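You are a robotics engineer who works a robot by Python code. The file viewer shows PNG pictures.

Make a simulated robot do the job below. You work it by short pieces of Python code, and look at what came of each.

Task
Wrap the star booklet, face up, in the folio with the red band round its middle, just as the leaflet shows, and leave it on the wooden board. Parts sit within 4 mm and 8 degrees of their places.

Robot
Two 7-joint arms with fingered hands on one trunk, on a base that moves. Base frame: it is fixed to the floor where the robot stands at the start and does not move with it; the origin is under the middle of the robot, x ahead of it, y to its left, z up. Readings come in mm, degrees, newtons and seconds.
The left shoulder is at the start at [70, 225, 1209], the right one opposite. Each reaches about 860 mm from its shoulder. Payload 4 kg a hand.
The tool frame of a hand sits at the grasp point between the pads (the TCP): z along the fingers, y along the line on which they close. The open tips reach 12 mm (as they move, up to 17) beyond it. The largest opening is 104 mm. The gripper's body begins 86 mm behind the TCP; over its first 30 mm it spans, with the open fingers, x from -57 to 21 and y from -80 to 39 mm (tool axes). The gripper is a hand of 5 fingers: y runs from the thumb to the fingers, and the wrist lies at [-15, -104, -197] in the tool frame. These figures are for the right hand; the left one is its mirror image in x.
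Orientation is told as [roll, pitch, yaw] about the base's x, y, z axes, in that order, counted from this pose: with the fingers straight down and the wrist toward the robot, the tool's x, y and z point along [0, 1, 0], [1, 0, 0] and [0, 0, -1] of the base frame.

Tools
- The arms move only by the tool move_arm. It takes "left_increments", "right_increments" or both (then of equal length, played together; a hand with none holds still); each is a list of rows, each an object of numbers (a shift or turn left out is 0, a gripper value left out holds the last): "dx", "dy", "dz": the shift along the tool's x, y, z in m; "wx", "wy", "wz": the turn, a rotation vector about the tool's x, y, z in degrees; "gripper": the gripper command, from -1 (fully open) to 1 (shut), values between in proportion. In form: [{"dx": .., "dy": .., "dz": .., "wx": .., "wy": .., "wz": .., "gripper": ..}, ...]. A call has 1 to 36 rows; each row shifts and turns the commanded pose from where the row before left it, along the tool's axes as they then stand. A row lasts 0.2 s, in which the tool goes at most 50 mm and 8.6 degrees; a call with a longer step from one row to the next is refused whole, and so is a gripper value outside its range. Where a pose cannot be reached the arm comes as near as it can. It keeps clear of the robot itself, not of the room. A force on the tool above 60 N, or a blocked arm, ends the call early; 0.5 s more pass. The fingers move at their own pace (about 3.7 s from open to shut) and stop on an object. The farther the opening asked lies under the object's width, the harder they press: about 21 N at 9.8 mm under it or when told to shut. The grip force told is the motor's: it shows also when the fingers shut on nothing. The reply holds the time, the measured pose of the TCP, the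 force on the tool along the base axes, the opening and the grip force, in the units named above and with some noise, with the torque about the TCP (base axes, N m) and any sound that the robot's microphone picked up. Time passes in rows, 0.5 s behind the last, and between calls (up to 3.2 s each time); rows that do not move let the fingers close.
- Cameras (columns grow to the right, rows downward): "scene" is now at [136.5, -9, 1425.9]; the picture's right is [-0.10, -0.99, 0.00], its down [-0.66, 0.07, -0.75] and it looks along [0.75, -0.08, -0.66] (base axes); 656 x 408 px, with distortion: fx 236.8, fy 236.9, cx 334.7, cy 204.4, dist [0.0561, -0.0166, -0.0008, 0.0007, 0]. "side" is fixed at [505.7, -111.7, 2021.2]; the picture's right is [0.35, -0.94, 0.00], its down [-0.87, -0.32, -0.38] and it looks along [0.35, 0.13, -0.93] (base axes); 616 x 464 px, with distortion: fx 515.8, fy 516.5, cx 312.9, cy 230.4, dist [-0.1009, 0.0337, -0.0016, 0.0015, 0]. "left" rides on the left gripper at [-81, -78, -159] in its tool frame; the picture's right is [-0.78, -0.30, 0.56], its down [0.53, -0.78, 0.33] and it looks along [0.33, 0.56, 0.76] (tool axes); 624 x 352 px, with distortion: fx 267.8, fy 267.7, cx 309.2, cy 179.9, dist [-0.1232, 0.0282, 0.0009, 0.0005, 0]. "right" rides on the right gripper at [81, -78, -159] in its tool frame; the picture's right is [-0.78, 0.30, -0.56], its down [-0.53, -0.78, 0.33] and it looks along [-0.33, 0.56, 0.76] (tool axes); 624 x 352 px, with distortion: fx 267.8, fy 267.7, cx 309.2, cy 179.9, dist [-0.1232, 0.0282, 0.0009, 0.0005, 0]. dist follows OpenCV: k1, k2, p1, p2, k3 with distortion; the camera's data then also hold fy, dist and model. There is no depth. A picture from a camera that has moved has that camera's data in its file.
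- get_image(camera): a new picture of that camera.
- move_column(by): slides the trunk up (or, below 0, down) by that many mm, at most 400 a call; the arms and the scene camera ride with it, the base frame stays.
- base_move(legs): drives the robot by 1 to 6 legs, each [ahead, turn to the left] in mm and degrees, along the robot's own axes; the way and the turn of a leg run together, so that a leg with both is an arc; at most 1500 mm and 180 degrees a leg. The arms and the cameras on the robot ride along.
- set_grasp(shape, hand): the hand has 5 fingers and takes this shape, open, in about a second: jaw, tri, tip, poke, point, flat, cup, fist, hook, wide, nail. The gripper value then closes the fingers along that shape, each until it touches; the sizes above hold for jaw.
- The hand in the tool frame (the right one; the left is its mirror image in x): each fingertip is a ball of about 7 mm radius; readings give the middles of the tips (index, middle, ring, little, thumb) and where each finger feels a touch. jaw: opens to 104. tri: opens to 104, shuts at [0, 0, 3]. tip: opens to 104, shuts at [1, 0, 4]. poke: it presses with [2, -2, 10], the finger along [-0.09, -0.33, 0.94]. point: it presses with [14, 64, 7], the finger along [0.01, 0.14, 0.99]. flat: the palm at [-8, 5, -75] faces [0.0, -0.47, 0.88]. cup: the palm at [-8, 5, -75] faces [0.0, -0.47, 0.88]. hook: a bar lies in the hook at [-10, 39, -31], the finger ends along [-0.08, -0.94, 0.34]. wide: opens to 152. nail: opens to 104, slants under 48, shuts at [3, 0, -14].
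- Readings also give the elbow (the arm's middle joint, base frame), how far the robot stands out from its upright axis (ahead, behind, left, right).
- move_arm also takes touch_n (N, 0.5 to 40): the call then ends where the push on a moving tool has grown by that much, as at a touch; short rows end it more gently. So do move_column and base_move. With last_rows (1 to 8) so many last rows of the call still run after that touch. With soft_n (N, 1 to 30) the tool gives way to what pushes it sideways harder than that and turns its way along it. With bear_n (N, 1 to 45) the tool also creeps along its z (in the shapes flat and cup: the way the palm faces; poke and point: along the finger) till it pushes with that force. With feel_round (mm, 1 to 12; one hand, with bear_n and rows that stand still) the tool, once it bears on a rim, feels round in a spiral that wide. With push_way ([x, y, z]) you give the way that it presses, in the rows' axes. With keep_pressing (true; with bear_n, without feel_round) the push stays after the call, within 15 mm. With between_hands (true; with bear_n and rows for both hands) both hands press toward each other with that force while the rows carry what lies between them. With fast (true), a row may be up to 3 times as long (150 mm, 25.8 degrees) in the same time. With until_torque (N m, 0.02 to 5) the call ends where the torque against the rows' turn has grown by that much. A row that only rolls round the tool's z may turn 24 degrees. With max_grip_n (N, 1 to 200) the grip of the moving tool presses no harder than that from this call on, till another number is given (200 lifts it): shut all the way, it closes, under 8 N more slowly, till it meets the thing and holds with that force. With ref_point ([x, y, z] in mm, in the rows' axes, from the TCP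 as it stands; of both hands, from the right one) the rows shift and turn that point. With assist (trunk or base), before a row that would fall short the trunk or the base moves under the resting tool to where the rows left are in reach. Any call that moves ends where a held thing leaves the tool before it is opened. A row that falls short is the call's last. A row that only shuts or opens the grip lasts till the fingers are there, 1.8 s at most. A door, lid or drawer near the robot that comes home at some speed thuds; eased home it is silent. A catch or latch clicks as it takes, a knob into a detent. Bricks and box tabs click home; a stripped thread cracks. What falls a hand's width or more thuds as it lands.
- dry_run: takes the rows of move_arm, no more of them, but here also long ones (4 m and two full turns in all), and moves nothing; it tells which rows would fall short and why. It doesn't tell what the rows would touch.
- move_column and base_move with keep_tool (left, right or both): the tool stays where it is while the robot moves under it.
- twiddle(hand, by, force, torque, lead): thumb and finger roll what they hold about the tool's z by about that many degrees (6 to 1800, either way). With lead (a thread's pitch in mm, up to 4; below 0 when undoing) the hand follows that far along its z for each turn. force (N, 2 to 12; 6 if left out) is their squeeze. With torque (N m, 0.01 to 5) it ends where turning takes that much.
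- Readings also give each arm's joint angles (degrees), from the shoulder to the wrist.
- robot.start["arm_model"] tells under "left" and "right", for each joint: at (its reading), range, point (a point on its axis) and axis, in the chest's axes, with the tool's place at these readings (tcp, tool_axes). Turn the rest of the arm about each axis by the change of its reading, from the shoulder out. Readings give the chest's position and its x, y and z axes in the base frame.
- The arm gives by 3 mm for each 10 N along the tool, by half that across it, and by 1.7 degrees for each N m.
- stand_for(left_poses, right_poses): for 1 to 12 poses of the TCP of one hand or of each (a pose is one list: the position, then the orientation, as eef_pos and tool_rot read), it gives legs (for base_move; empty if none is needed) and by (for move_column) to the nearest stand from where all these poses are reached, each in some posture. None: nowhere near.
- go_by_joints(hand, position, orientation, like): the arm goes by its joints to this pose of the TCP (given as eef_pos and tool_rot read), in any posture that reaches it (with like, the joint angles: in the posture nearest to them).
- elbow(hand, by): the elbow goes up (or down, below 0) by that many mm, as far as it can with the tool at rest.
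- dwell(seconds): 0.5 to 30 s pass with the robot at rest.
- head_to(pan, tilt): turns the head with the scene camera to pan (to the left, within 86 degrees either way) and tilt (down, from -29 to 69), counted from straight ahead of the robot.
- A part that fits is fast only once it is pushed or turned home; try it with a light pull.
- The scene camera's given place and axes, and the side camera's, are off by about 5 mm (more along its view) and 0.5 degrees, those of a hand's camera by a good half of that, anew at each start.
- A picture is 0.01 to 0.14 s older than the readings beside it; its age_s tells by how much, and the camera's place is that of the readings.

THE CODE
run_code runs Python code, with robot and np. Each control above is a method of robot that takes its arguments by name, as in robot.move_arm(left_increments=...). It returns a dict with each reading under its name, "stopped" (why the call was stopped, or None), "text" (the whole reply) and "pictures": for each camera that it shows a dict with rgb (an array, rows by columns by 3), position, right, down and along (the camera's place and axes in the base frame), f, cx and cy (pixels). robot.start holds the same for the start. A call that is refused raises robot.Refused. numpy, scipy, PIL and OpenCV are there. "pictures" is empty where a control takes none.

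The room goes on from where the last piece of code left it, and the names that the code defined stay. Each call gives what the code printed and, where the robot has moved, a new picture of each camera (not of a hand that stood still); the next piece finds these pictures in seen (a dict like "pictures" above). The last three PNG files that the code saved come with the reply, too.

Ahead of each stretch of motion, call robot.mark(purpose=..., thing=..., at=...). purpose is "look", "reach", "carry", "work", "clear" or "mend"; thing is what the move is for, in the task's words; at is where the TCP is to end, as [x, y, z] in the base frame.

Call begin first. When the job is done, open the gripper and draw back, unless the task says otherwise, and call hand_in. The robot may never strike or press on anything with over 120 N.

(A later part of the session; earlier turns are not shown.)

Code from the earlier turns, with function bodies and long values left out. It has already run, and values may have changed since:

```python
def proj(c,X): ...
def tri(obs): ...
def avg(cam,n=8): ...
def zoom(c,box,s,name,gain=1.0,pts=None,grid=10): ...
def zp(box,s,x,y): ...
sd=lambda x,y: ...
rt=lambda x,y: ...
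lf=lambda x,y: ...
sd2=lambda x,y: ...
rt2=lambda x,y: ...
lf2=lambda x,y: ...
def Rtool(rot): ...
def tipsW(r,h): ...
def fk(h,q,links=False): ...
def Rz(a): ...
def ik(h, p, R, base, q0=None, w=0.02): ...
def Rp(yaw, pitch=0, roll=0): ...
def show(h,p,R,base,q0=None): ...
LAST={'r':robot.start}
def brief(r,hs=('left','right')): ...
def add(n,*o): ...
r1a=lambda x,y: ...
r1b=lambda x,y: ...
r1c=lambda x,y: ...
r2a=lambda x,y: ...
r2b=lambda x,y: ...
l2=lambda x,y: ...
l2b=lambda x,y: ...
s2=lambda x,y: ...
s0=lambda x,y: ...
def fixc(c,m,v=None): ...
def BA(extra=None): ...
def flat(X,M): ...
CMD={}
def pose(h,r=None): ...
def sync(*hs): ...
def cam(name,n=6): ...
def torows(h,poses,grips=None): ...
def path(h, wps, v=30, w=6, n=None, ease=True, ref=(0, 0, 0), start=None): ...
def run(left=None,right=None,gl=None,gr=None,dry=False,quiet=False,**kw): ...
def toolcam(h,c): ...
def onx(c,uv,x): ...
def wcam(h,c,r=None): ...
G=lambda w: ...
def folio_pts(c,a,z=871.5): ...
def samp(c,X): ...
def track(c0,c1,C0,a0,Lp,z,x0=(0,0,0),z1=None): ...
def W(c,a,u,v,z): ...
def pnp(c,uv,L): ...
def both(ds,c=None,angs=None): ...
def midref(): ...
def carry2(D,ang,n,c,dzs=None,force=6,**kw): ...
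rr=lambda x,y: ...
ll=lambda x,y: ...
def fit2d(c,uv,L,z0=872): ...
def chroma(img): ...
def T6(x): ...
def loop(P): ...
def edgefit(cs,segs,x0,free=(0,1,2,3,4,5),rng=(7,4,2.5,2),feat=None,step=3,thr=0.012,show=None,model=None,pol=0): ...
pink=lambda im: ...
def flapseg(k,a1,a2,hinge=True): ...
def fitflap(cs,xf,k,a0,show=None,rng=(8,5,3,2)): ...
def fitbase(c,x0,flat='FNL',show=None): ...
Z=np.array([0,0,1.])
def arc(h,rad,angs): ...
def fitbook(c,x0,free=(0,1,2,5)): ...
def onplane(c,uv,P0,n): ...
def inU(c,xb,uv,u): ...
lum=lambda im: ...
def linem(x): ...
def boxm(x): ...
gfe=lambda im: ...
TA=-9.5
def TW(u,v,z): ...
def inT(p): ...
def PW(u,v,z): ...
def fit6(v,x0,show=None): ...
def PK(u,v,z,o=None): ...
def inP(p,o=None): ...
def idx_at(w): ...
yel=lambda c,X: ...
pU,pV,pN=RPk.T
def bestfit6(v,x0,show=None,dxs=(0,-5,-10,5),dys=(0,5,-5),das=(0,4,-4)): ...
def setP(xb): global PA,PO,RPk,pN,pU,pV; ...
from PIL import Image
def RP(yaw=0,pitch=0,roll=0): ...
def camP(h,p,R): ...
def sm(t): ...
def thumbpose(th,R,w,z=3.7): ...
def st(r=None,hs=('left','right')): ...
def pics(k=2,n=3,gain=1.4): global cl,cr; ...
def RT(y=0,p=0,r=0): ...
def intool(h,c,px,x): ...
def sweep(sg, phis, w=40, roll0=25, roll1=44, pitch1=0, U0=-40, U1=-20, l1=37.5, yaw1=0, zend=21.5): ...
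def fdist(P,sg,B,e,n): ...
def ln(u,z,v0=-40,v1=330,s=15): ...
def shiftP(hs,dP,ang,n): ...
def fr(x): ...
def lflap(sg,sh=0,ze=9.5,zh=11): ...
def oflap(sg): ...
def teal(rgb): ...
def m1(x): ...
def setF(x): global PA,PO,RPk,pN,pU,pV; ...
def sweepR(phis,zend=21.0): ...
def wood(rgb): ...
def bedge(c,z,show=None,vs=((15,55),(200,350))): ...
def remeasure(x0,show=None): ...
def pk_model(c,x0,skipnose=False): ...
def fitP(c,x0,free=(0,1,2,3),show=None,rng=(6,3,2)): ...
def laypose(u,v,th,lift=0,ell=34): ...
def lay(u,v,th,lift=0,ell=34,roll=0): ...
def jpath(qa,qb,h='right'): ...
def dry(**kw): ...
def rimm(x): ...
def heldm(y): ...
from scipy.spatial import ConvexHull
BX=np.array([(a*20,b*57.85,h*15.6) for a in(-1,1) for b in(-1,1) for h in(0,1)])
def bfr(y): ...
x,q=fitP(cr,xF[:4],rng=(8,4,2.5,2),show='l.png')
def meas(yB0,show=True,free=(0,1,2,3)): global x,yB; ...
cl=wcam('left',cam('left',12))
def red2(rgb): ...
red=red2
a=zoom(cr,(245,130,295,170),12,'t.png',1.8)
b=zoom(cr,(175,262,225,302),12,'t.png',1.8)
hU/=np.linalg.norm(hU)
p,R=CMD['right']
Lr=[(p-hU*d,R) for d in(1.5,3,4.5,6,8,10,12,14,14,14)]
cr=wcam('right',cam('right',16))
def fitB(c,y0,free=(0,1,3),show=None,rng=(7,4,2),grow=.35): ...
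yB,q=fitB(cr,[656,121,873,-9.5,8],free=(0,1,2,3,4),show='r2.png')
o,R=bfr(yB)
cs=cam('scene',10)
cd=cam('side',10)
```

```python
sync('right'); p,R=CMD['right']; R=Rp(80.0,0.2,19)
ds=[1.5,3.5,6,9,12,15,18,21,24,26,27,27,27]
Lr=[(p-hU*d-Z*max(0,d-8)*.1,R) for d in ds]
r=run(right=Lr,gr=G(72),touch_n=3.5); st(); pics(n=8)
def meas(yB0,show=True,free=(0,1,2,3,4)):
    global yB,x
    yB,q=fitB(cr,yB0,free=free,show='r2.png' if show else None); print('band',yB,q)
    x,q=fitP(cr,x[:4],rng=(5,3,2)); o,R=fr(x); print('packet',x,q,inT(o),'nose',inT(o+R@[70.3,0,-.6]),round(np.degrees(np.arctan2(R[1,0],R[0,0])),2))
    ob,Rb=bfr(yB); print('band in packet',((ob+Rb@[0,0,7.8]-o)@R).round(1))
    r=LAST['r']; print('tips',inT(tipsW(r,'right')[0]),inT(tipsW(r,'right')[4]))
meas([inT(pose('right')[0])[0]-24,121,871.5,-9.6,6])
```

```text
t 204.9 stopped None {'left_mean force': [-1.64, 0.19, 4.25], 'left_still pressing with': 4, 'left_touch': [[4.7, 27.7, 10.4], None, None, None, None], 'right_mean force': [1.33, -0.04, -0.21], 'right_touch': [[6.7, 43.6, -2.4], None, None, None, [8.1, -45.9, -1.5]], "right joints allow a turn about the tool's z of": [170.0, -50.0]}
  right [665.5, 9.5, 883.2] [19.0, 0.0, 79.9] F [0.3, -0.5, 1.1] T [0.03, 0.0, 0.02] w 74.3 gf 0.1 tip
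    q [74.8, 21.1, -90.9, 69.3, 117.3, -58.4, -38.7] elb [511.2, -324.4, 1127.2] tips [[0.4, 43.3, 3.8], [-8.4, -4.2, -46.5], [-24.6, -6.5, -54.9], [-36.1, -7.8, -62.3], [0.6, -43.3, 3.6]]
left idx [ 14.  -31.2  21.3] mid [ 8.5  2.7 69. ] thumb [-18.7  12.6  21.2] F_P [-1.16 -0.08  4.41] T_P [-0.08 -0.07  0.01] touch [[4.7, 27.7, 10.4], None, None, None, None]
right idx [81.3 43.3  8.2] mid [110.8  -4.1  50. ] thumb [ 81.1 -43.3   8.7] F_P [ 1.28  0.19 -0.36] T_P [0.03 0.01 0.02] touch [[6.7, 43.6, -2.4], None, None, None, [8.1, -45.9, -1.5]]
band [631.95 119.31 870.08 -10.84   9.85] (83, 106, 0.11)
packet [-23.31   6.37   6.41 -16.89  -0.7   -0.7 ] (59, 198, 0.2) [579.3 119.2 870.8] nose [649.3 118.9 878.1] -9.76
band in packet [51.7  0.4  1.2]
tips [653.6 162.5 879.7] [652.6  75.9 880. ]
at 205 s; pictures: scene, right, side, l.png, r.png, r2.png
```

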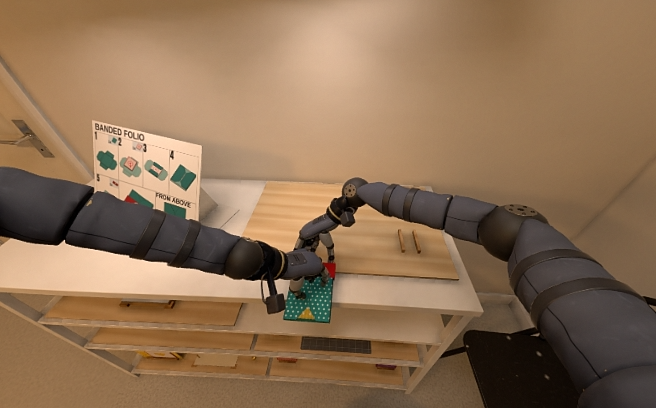

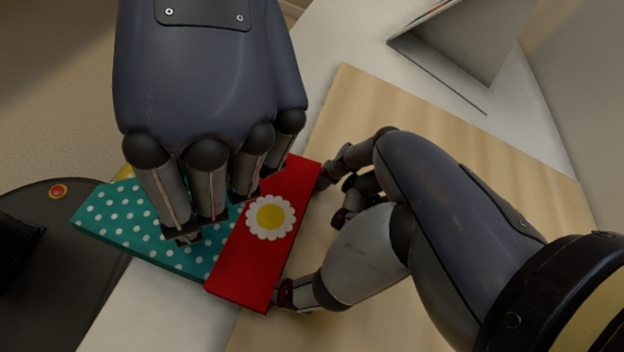

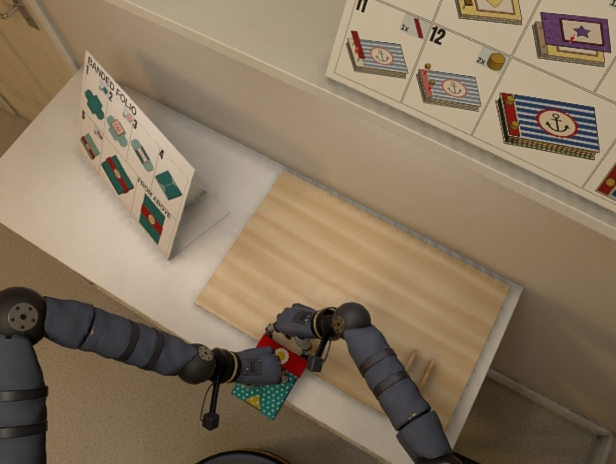

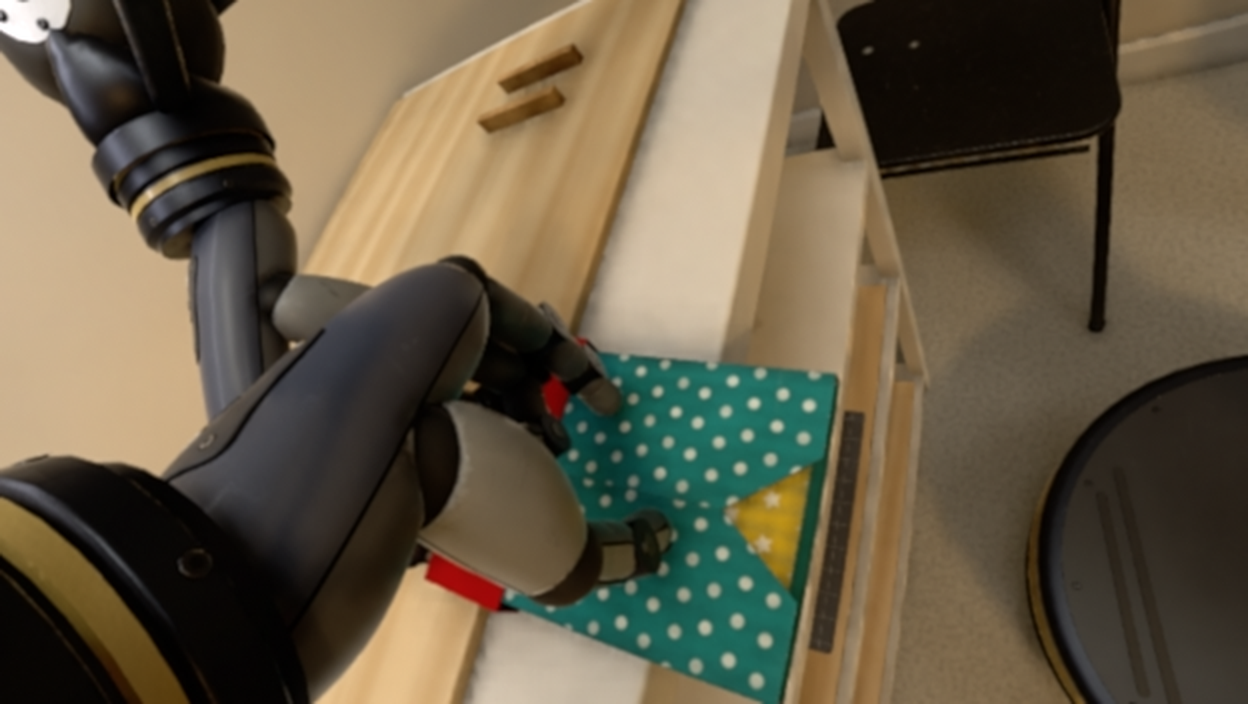

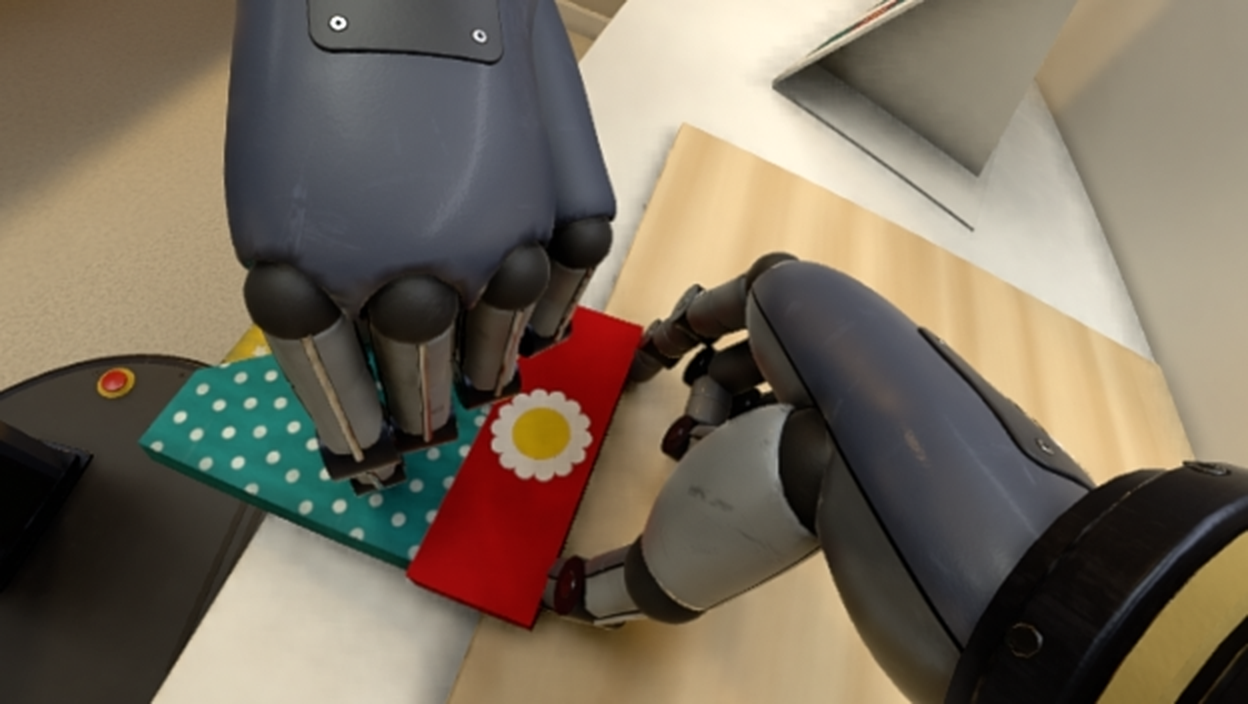

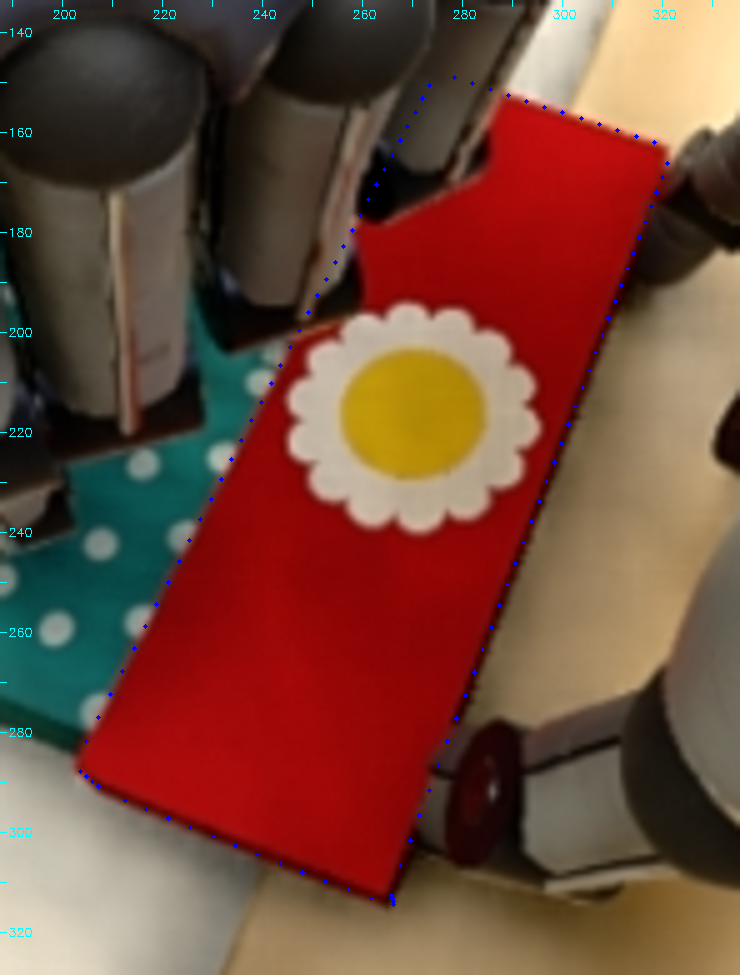

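```python
sync('left'); pl,Rl=CMD['left']; RL=Rp(-99.8,0,10)
Ll=path('left',[(pl+pN*10,None),(TW(545,121,905),Rp(-82,2,6)),(TW(490,121,893),RL),(TW(488,121,873),RL)],v=14,w=6)
t=dry(left=Ll); print(len(Ll),t)
if 'every row' in t:
    robot.mark(purpose='reach',thing='near end of the folio',at=Ll[-1][0].round().tolist())
    r=run(left=Ll,gl=[None]*3+[G(68)]*(len(Ll)-3)); st(); pics(n=8)
```

```text
12 every row is in reach
t 208.4 stopped None {"left joints allow a turn about the tool's z of": [0.0, -110.0]}
  left [501.4, 39.4, 873.6] [10.1, 0.0, -99.4] F [0.7, 0.1, -0.4] T [0.04, -0.03, -0.02] w 66.5 gf 0.0 tip
    q [111.0, 23.9, -145.5, 124.5, 21.2, -6.6, 49.0] elb [498.8, 346.7, 1306.7] tips [[0.4, 41.0, 4.3], [9.2, -3.9, -46.4], [24.9, -7.1, -55.6], [35.8, -7.2, -60.5], [0.0, -41.2, 3.5]]
left idx [-82.4 -40.1  16.6] mid [-77.4   4.9  67.6] thumb [-83.8  42.1  17.2] F_P [ 0.62  0.22 -0.47] T_P [ 0.04 -0.02 -0.02] touch None
right idx [81.6 43.5  7.8] mid [111.1  -3.8  49.6] thumb [ 82.1 -44.    8.6] F_P [-1.03 -0.59 -0.08] T_P [ 0.04 -0.01 -0.02] touch None
at 208 s; pictures: scene, right, left, side, l.png, r.png
```

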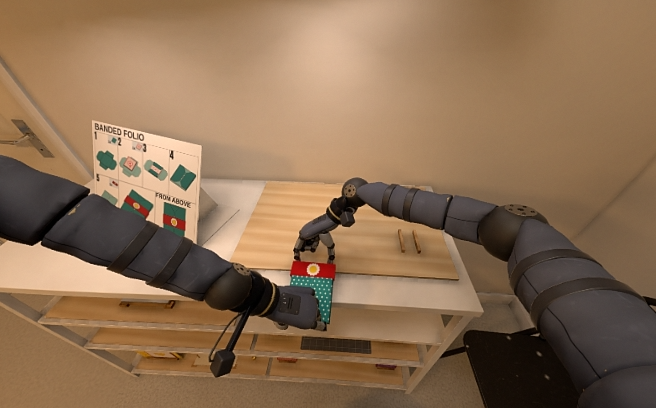

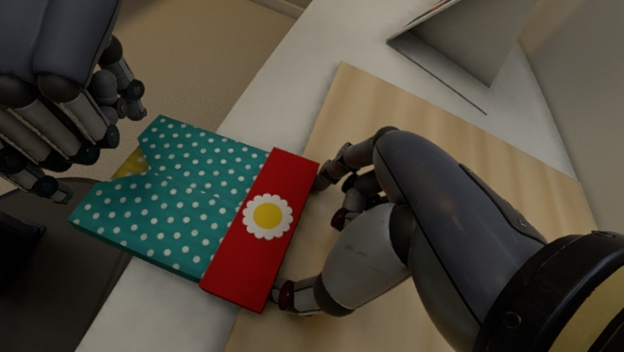

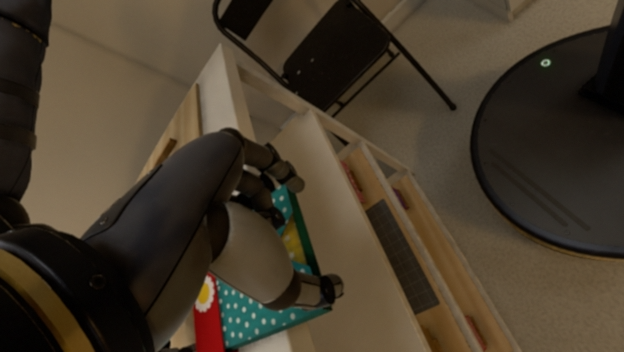

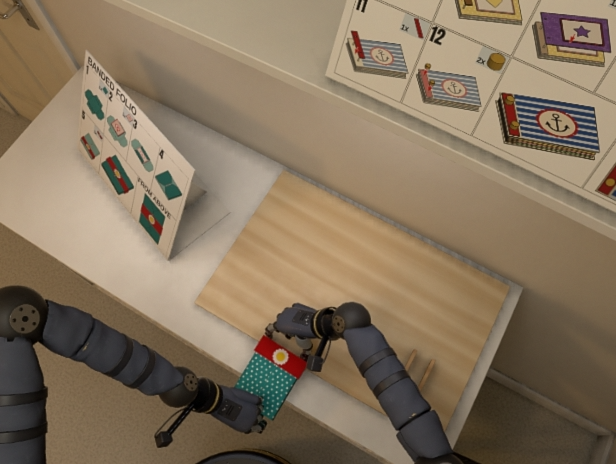

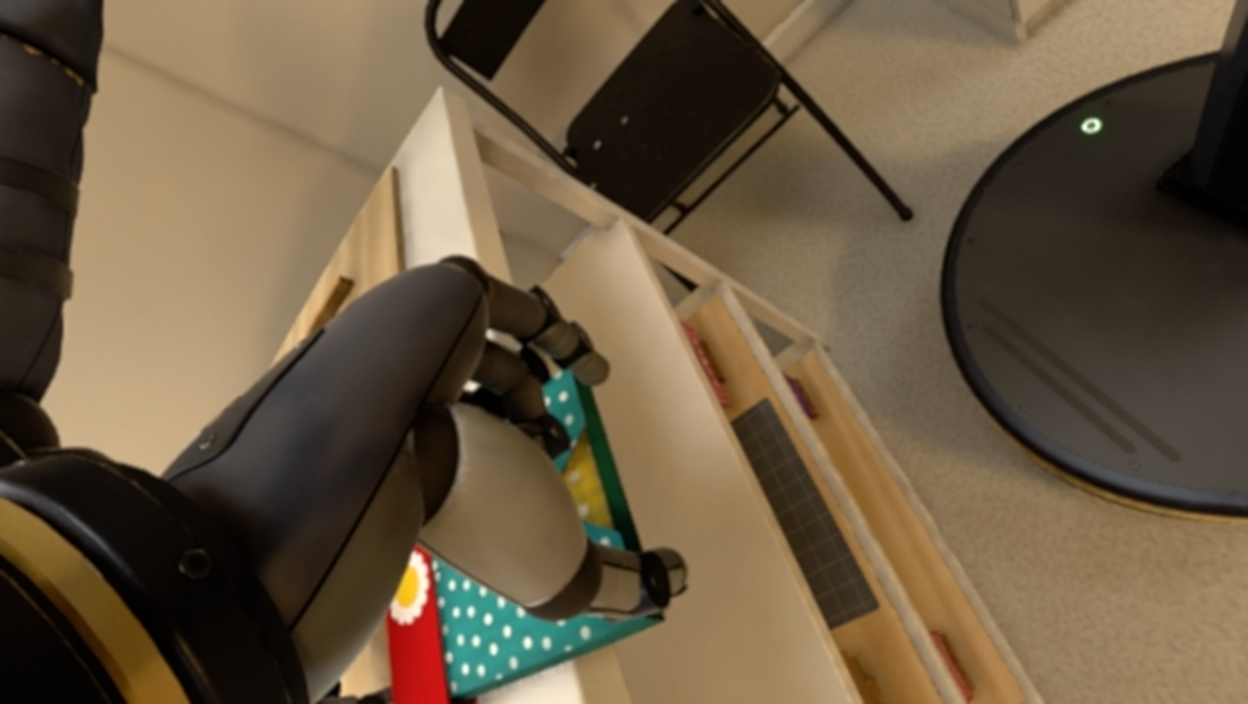

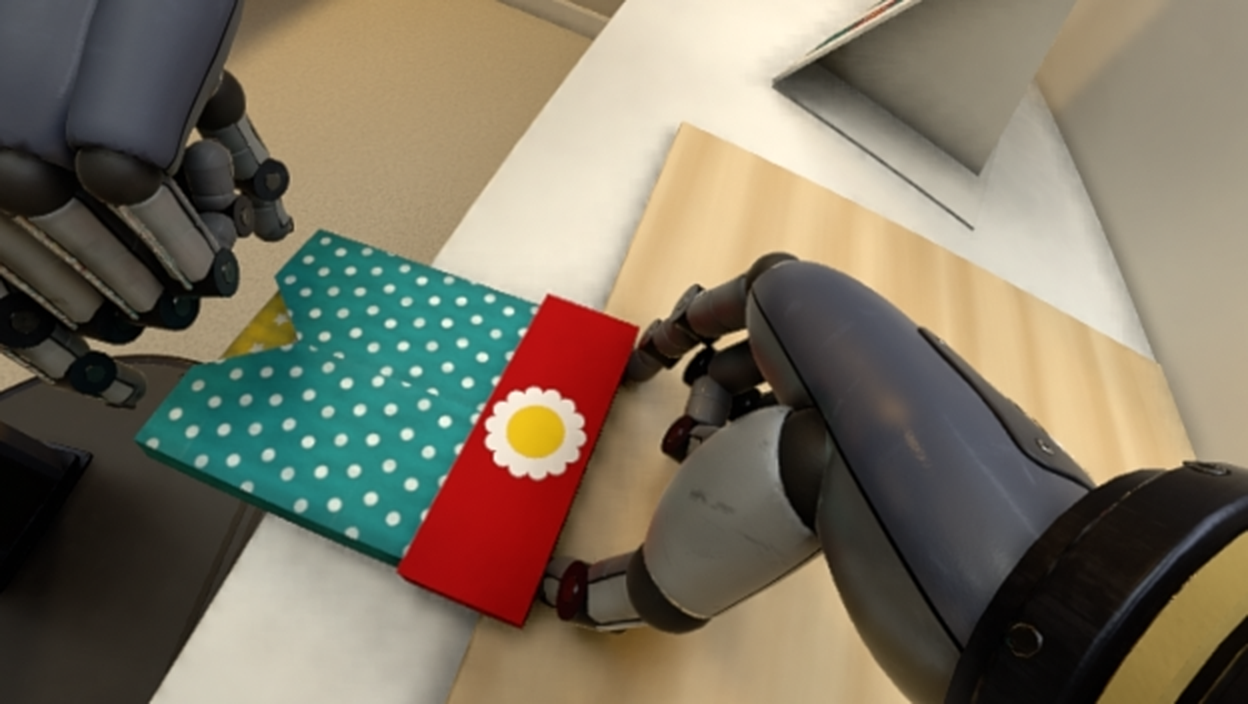

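```python
sync(); pl,Rl=CMD['left']; pr,Rr=CMD['right']
zL=lambda u:np.interp(u,[488,496,541,553,605,700],[872,871.8,877.4,877.6,887,887])
us=np.r_[492,496,501,507,np.arange(514,580,7.2),584,587.5,589]
Ll=[(pl,Rl)]*2+[(TW(u,120.5,zL(u)),RL) for u in us]
RH=Rp(80.3,0,14)
Lr=path('right',[(pr+hU*12+Z*4,None),(TW(690,120,908),Rp(80,0,17)),(TW(727,120,914),RH)],n=12)
t=dry(left=Ll,right=Lr); print(len(Ll),t)
if 'every row' in t:
    robot.mark(purpose='carry',thing='folio with the red band',at=Ll[-1][0].round().tolist())
    r=run(left=Ll,right=Lr); st(); pics(n=8)
```

```text
19 every row is in reach
t 212.5 stopped None {"left joints allow a turn about the tool's z of": [150.0, -170.0], "right joints allow a turn about the tool's z of": [160.0, -20.0]}
  left [601.0, 19.8, 881.7] [10.0, 0.0, -99.9] F [0.4, -0.3, 0.0] T [0.0, 0.03, 0.03] w 66.8 gf 0.0 tip
    q [112.5, 15.9, -146.4, 104.2, 6.6, 11.4, 69.7] elb [508.9, 306.8, 1315.5] tips [[0.6, 41.1, 4.2], [9.2, -3.9, -46.4], [24.9, -7.1, -55.6], [35.8, -7.2, -60.5], [0.0, -41.2, 3.5]]
  right [735.7, -1.3, 915.6] [14.2, -0.5, 80.4] F [0.2, 0.3, -0.4] T [-0.02, -0.02, 0.03] w 71.0 gf 0.0 tip
    q [77.8, 14.5, -86.5, 51.9, 118.0, -66.1, -48.4] elb [523.9, -288.2, 1142.6] tips [[0.4, 43.3, 3.8], [-8.4, -4.2, -46.5], [-24.6, -6.5, -54.9], [-36.1, -7.8, -62.3], [0.1, -44.2, 3.1]]
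left idx [ 19.2 -42.2  13.4] mid [24.5  3.  64.3] thumb [18.3 40.1 13.8] F_P [ 0.44 -0.23 -0.05] T_P [-0.    0.03  0.03] touch None
right idx [155.5  45.   32.7] mid [181.7  -2.6  76.3] thumb [156.6 -42.5  32.7] F_P [ 0.1   0.33 -0.41] T_P [-0.01 -0.02  0.03] touch None
at 212 s; pictures: scene, right, left, side, l.png, r.png
```

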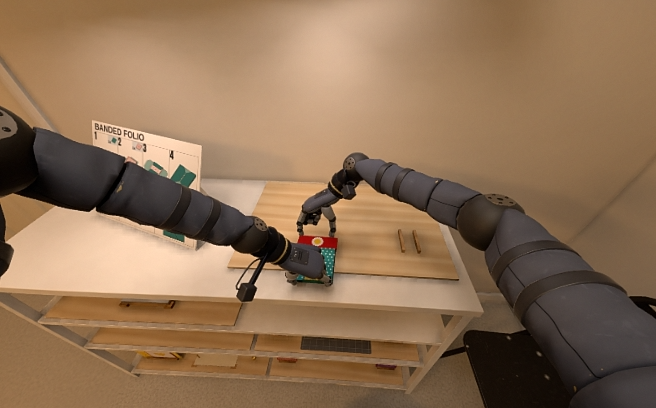

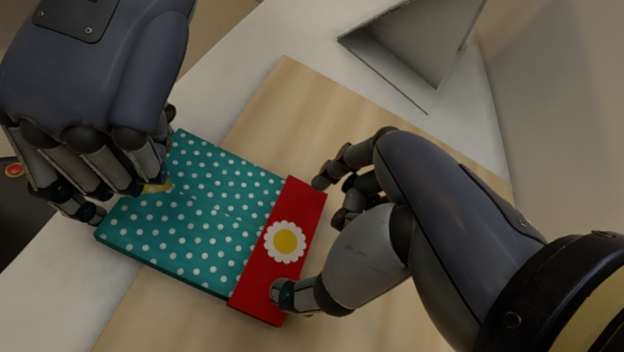

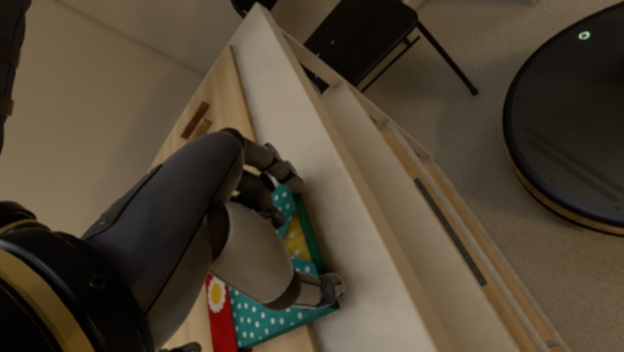

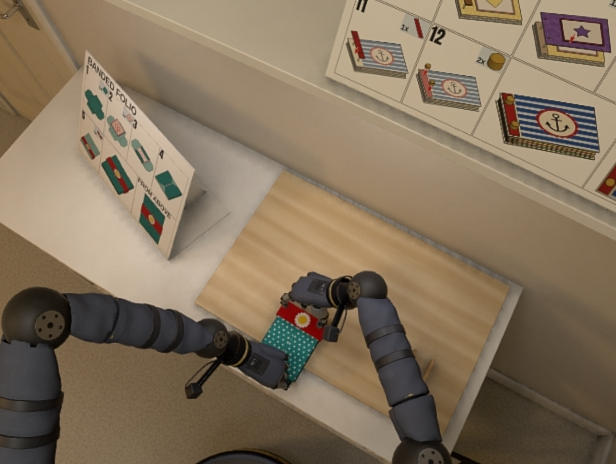

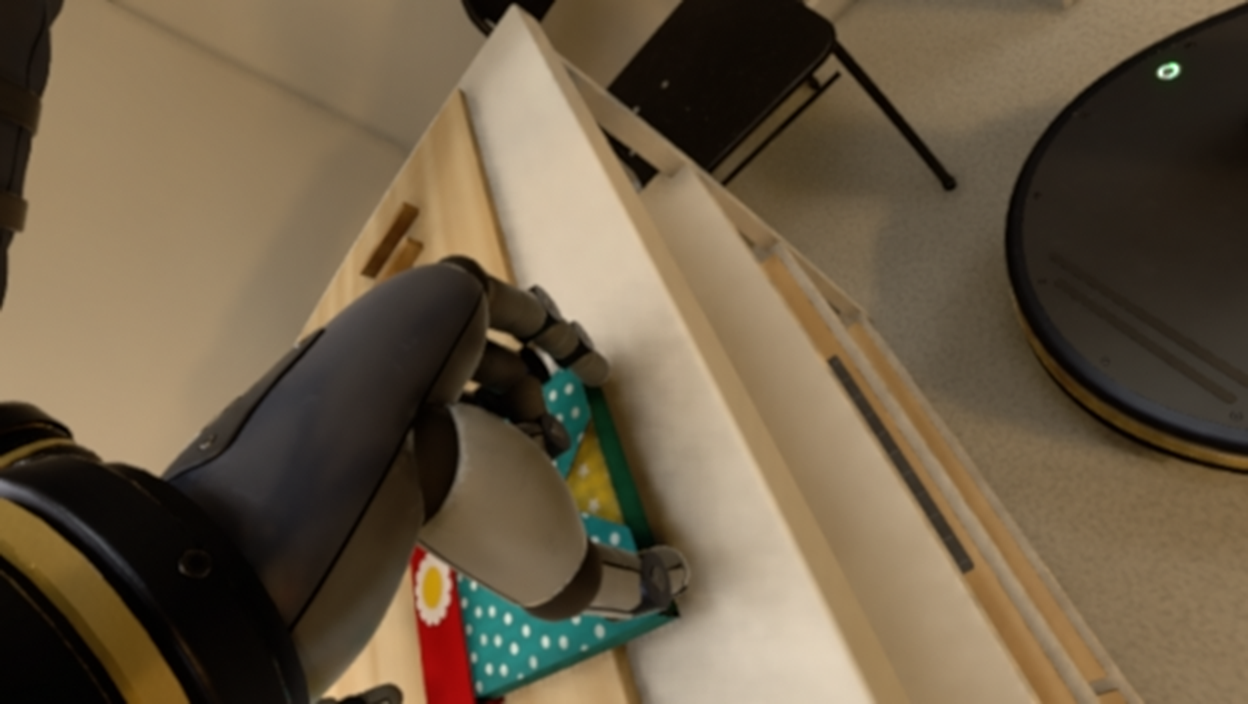

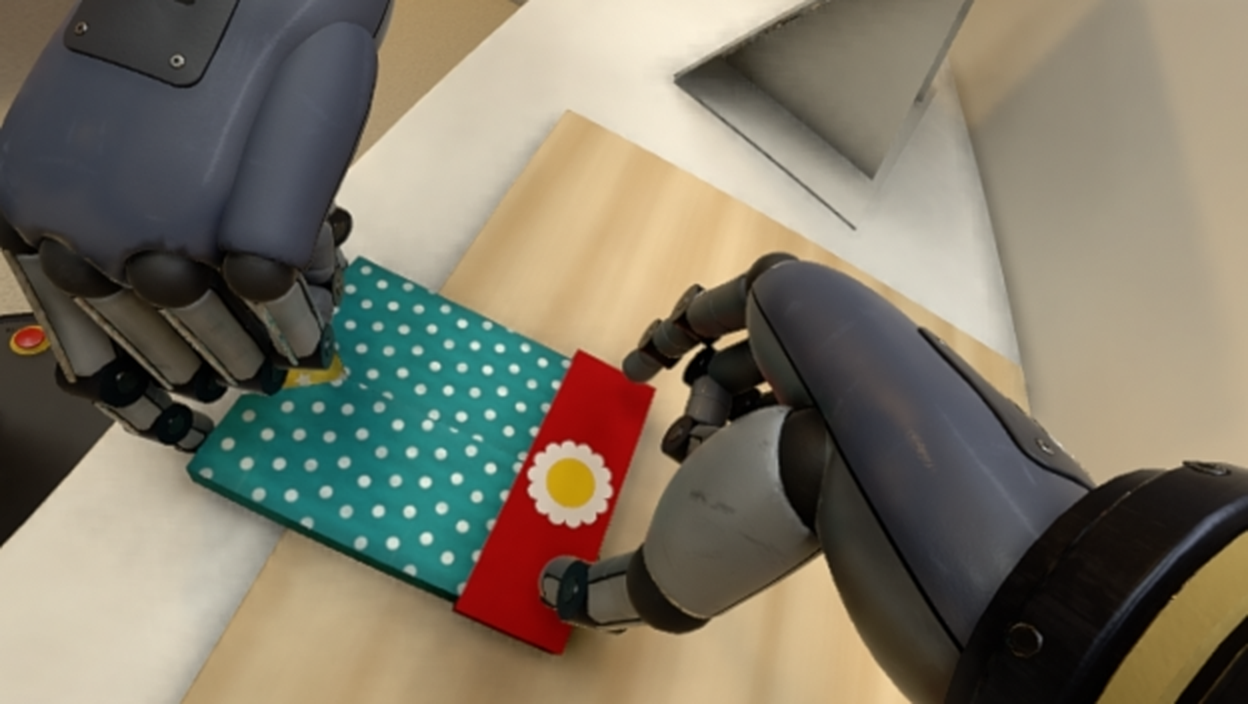

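```python
PO0=TW(0,0,0); RP0=Rz(TA)
def pk_model(c,x0):
    o,R=fr(x0); cp=(np.array(c['position'])-o)@R
    def m(x):
        o,R=fr(x); S=[]
        for sg,sh in((1,x[4]),(-1,x[5])):
            f=lflap(sg,sh,13,11); S+=[f[1],f[3]]
            if cp[0]<70: S+=[f[0]]
            if cp[0]>-70: S+=[f[4]]
            if sg*cp[1]<55: S+=[((-70,sg*(54.9+sh),11),(70,sg*(54.9+sh),11))]
            else: S+=[((-70,sg*54.9,-.6),(70,sg*54.9,-.6))]
        for e in(1,-1):
            if cp[0]*e>70: S+=[((70.3*e,-54,-.6),(70.3*e,54,-.6))]
        return np.array(S,float)@R.T+o
    return m
yB,q=fitB(cr,[722,120,870,-10,0],free=(0,1,2,3),show='r2.png'); print(yB,q)
x,q=fitP(cr,[667,120,yB[2]+1.3,-.3],free=(0,1,3,4,5),show='r.png'); print(x,q)
r=LAST['r']; print([inT(tipsW(r,h)[k]) for h in('left','right') for k in(0,4)])
```

```text
[721.53 119.33 865.72 -11.14   0.  ] (86, 106, 0.12)
[663.81 120.15 867.02  -0.4    1.46  -1.48] (83, 170, 0.25)
[array([590.5,  77.6, 877.7]), array([590.4, 159.9, 878.3]), array([724.6, 163.5, 912.4]), array([724.9,  76. , 912.2])]
at 212 s; pictures: r2.png, r.png
```

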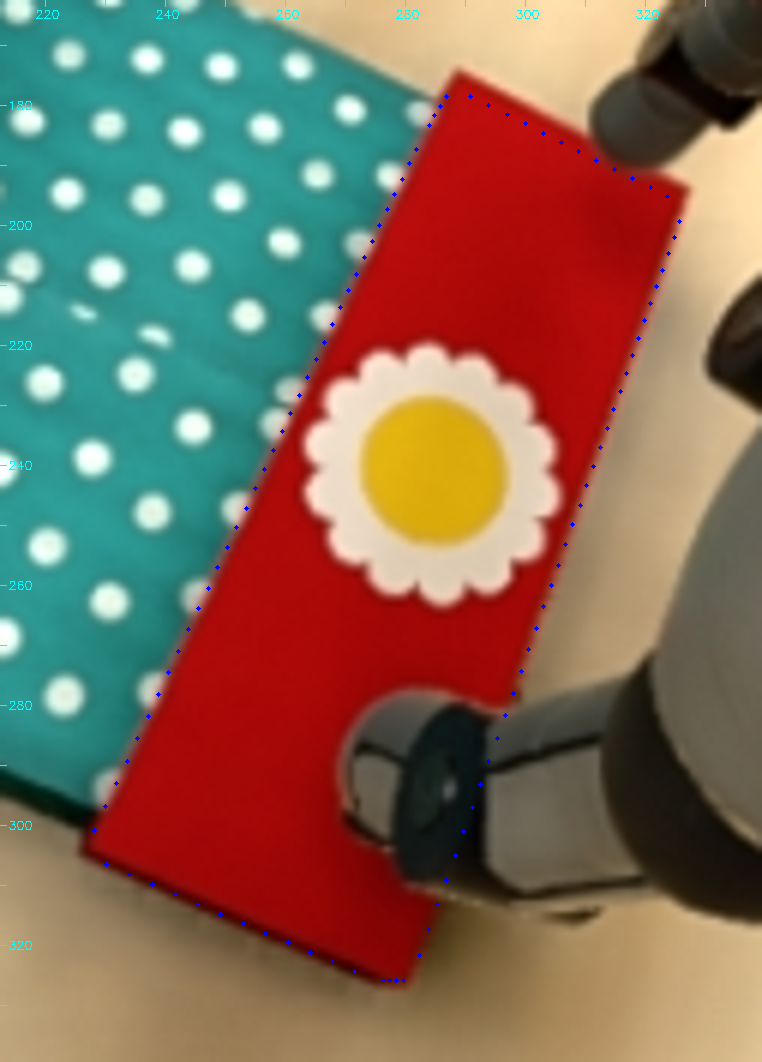

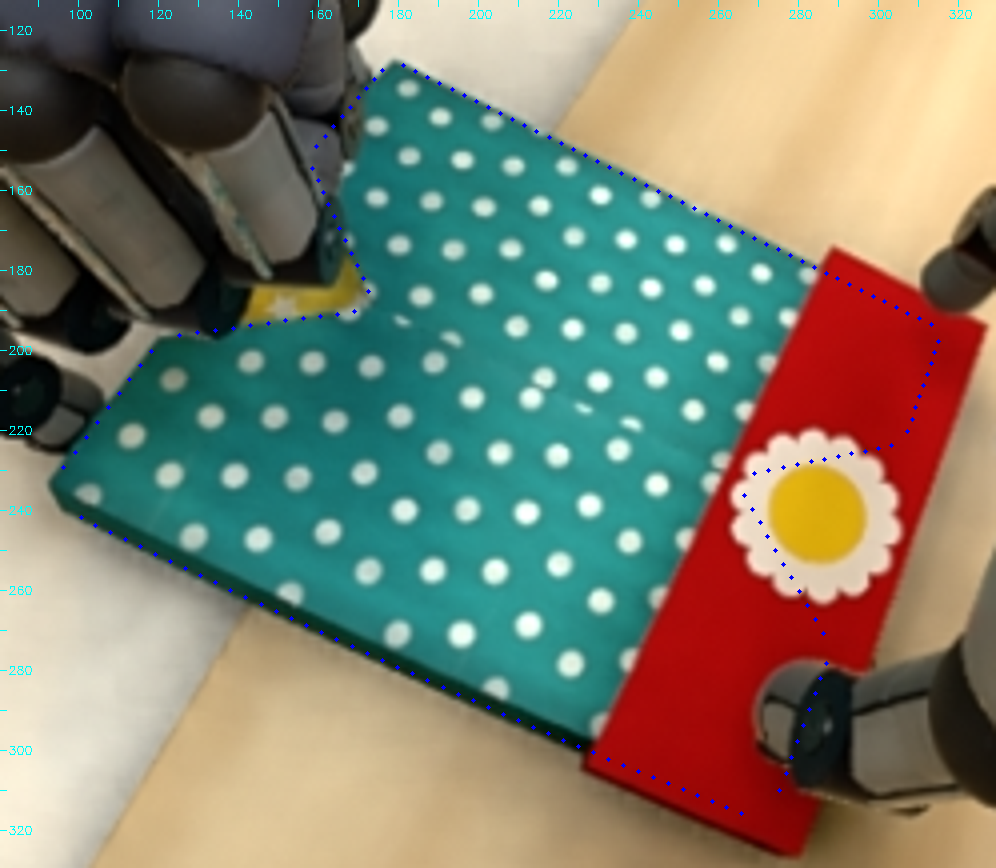

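```python
sync(); RH=Rp(80,0.4,14)
Lr=path('right',[(TW(721.5,119.5,901),RH),(TW(721,119.5,896),RH)],n=5); Lr+=[Lr[-1]]*3
robot.mark(purpose='work',thing='red band',at=Lr[-1][0].round().tolist())
r=run(right=Lr[:4],quiet=True)
r=run(right=Lr[4:],bear_n=5,keep_pressing=True,push_way=(RH.T@-Z).tolist()); st(hs=['right'])
```

```text
t 214.6 stopped None {'left_mean force': [0.08, 0.12, -0.16], 'right_mean force': [0.43, 0.07, 6.75], 'right_still pressing with': 5, 'right_touch': [[-4.8, 47.5, 11.0], None, None, None, [-4.8, -47.8, 10.7]], "right joints allow a turn about the tool's z of": [160.0, -20.0]}
  right [732.6, -1.0, 896.6] [13.5, 0.2, 79.8] F [1.2, 0.4, 5.5] T [-0.24, 0.03, 0.01] w 75.1 gf 0.1 tip
    q [76.2, 14.7, -86.9, 52.8, 116.2, -64.1, -47.9] elb [519.9, -287.3, 1134.7] tips [[0.4, 43.3, 3.8], [-8.4, -4.2, -46.5], [-24.6, -6.5, -54.9], [-36.1, -7.8, -62.3], [1.4, -43.1, 3.4]]
right idx [150.7  44.6  13.5] mid [176.   -2.6  58.1] thumb [149.7 -41.8  14.8] F_P [1.17 0.17 6.66] T_P [-0.24 -0.01  0.04] touch [[-4.8, 47.5, 11.0], None, None, None, [-4.8, -47.8, 10.7]]
at 215 s; pictures: scene, right, side
```

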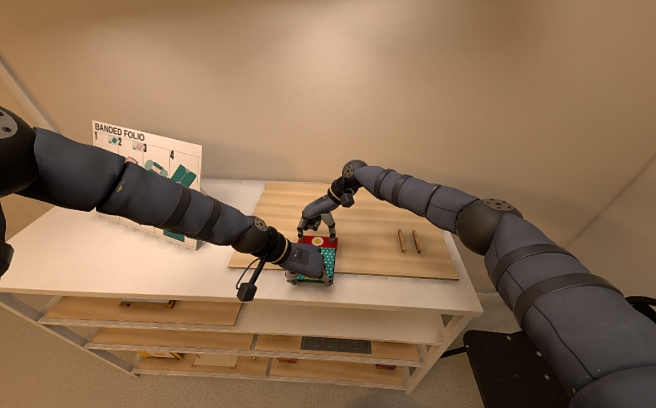

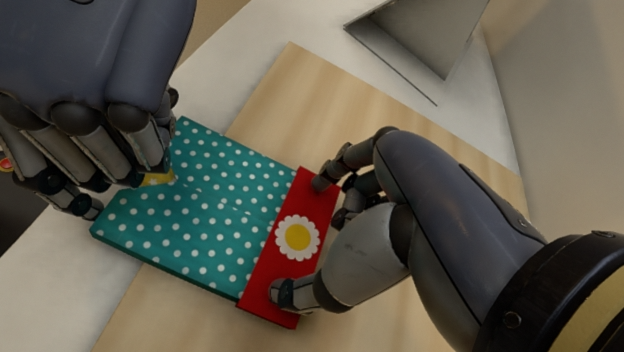

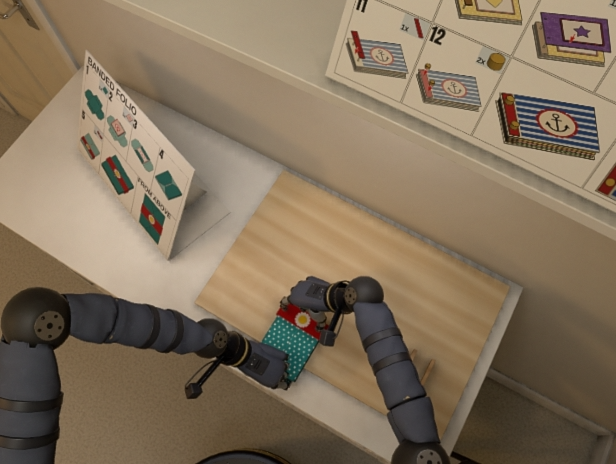

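```python
sync('left'); u0,v0,z0=inT(CMD['left'][0]); RL=Rp(-100,0,10)
ds=[1.5,4,8,12.5,17,21.5,26,30.5,35,39.5,43.5,46,47,47,47]
Ll=[(TW(u0+d,v0-.009*d,np.interp(d,[0,14],[z0,886])),RL) for d in ds]
t=dry(left=Ll); print(t)
if 'every row' in t:
    robot.mark(purpose='work',thing='folio with the red band',at=Ll[-1][0].round().tolist())
    r=run(left=Ll,touch_n=4.5); st(); pics(n=8)
    yB,q=fitB(cr,[722,120,870,-10.5,0],free=(0,1,2,3)); print(yB,q)
    x,q=fitP(cr,[inT(pose('left')[0])[0]+76,120,yB[2]+1.3,-.3],free=(0,1,3,4,5),show='r2.png'); print(x,q)
```

```text
every row is in reach
t 217.8 stopped None {'left_mean force': [-0.45, 0.19, 0.04], 'left_touch': [None, None, None, None, [6.9, -42.6, 6.9]], 'right_mean force': [-0.46, 1.09, 5.24], 'right_still pressing with': 5, 'right_touch': [[-4.9, 45.9, 10.3], None, None, None, [-6.2, -48.0, 10.4]], "left joints allow a turn about the tool's z of": [150.0, -190.0]}
  left [646.6, 13.1, 885.8] [9.8, 0.0, -100.2] F [-0.4, -0.2, -0.3] T [0.02, 0.0, -0.01] w 67.4 gf 1.2 tip
    q [110.8, 12.4, -146.3, 92.7, 7.2, 19.9, 70.9] elb [514.6, 285.4, 1307.8] tips [[0.1, 40.4, 3.9], [9.1, -4.1, -48.5], [25.8, -7.5, -56.8], [37.1, -7.8, -62.1], [0.0, -41.2, 3.5]]
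left idx [ 64.7 -40.2  12.6] mid [70.7  4.5 65.2] thumb [64.8 41.4 12.7] F_P [-0.47  0.11  0.09] T_P [ 0.02  0.   -0.01] touch [None, None, None, None, [6.9, -42.6, 6.9]]
right idx [150.2  44.3  13.3] mid [175.5  -3.1  57.9] thumb [151.2 -42.8  14.1] F_P [-0.05  1.01  5.28] T_P [-0.18 -0.    0.02] touch [[-4.9, 45.9, 10.3], None, None, None, [-6.2, -48.0, 10.4]]
[725.1  118.78 862.31 -11.65   0.  ] (78, 106, 0.08)
[711.86 119.56 863.61  -0.93   3.97  -0.79] (48, 170, 0.2)
at 218 s; pictures: scene, right, left, side, l.png, r.png, r2.png
```

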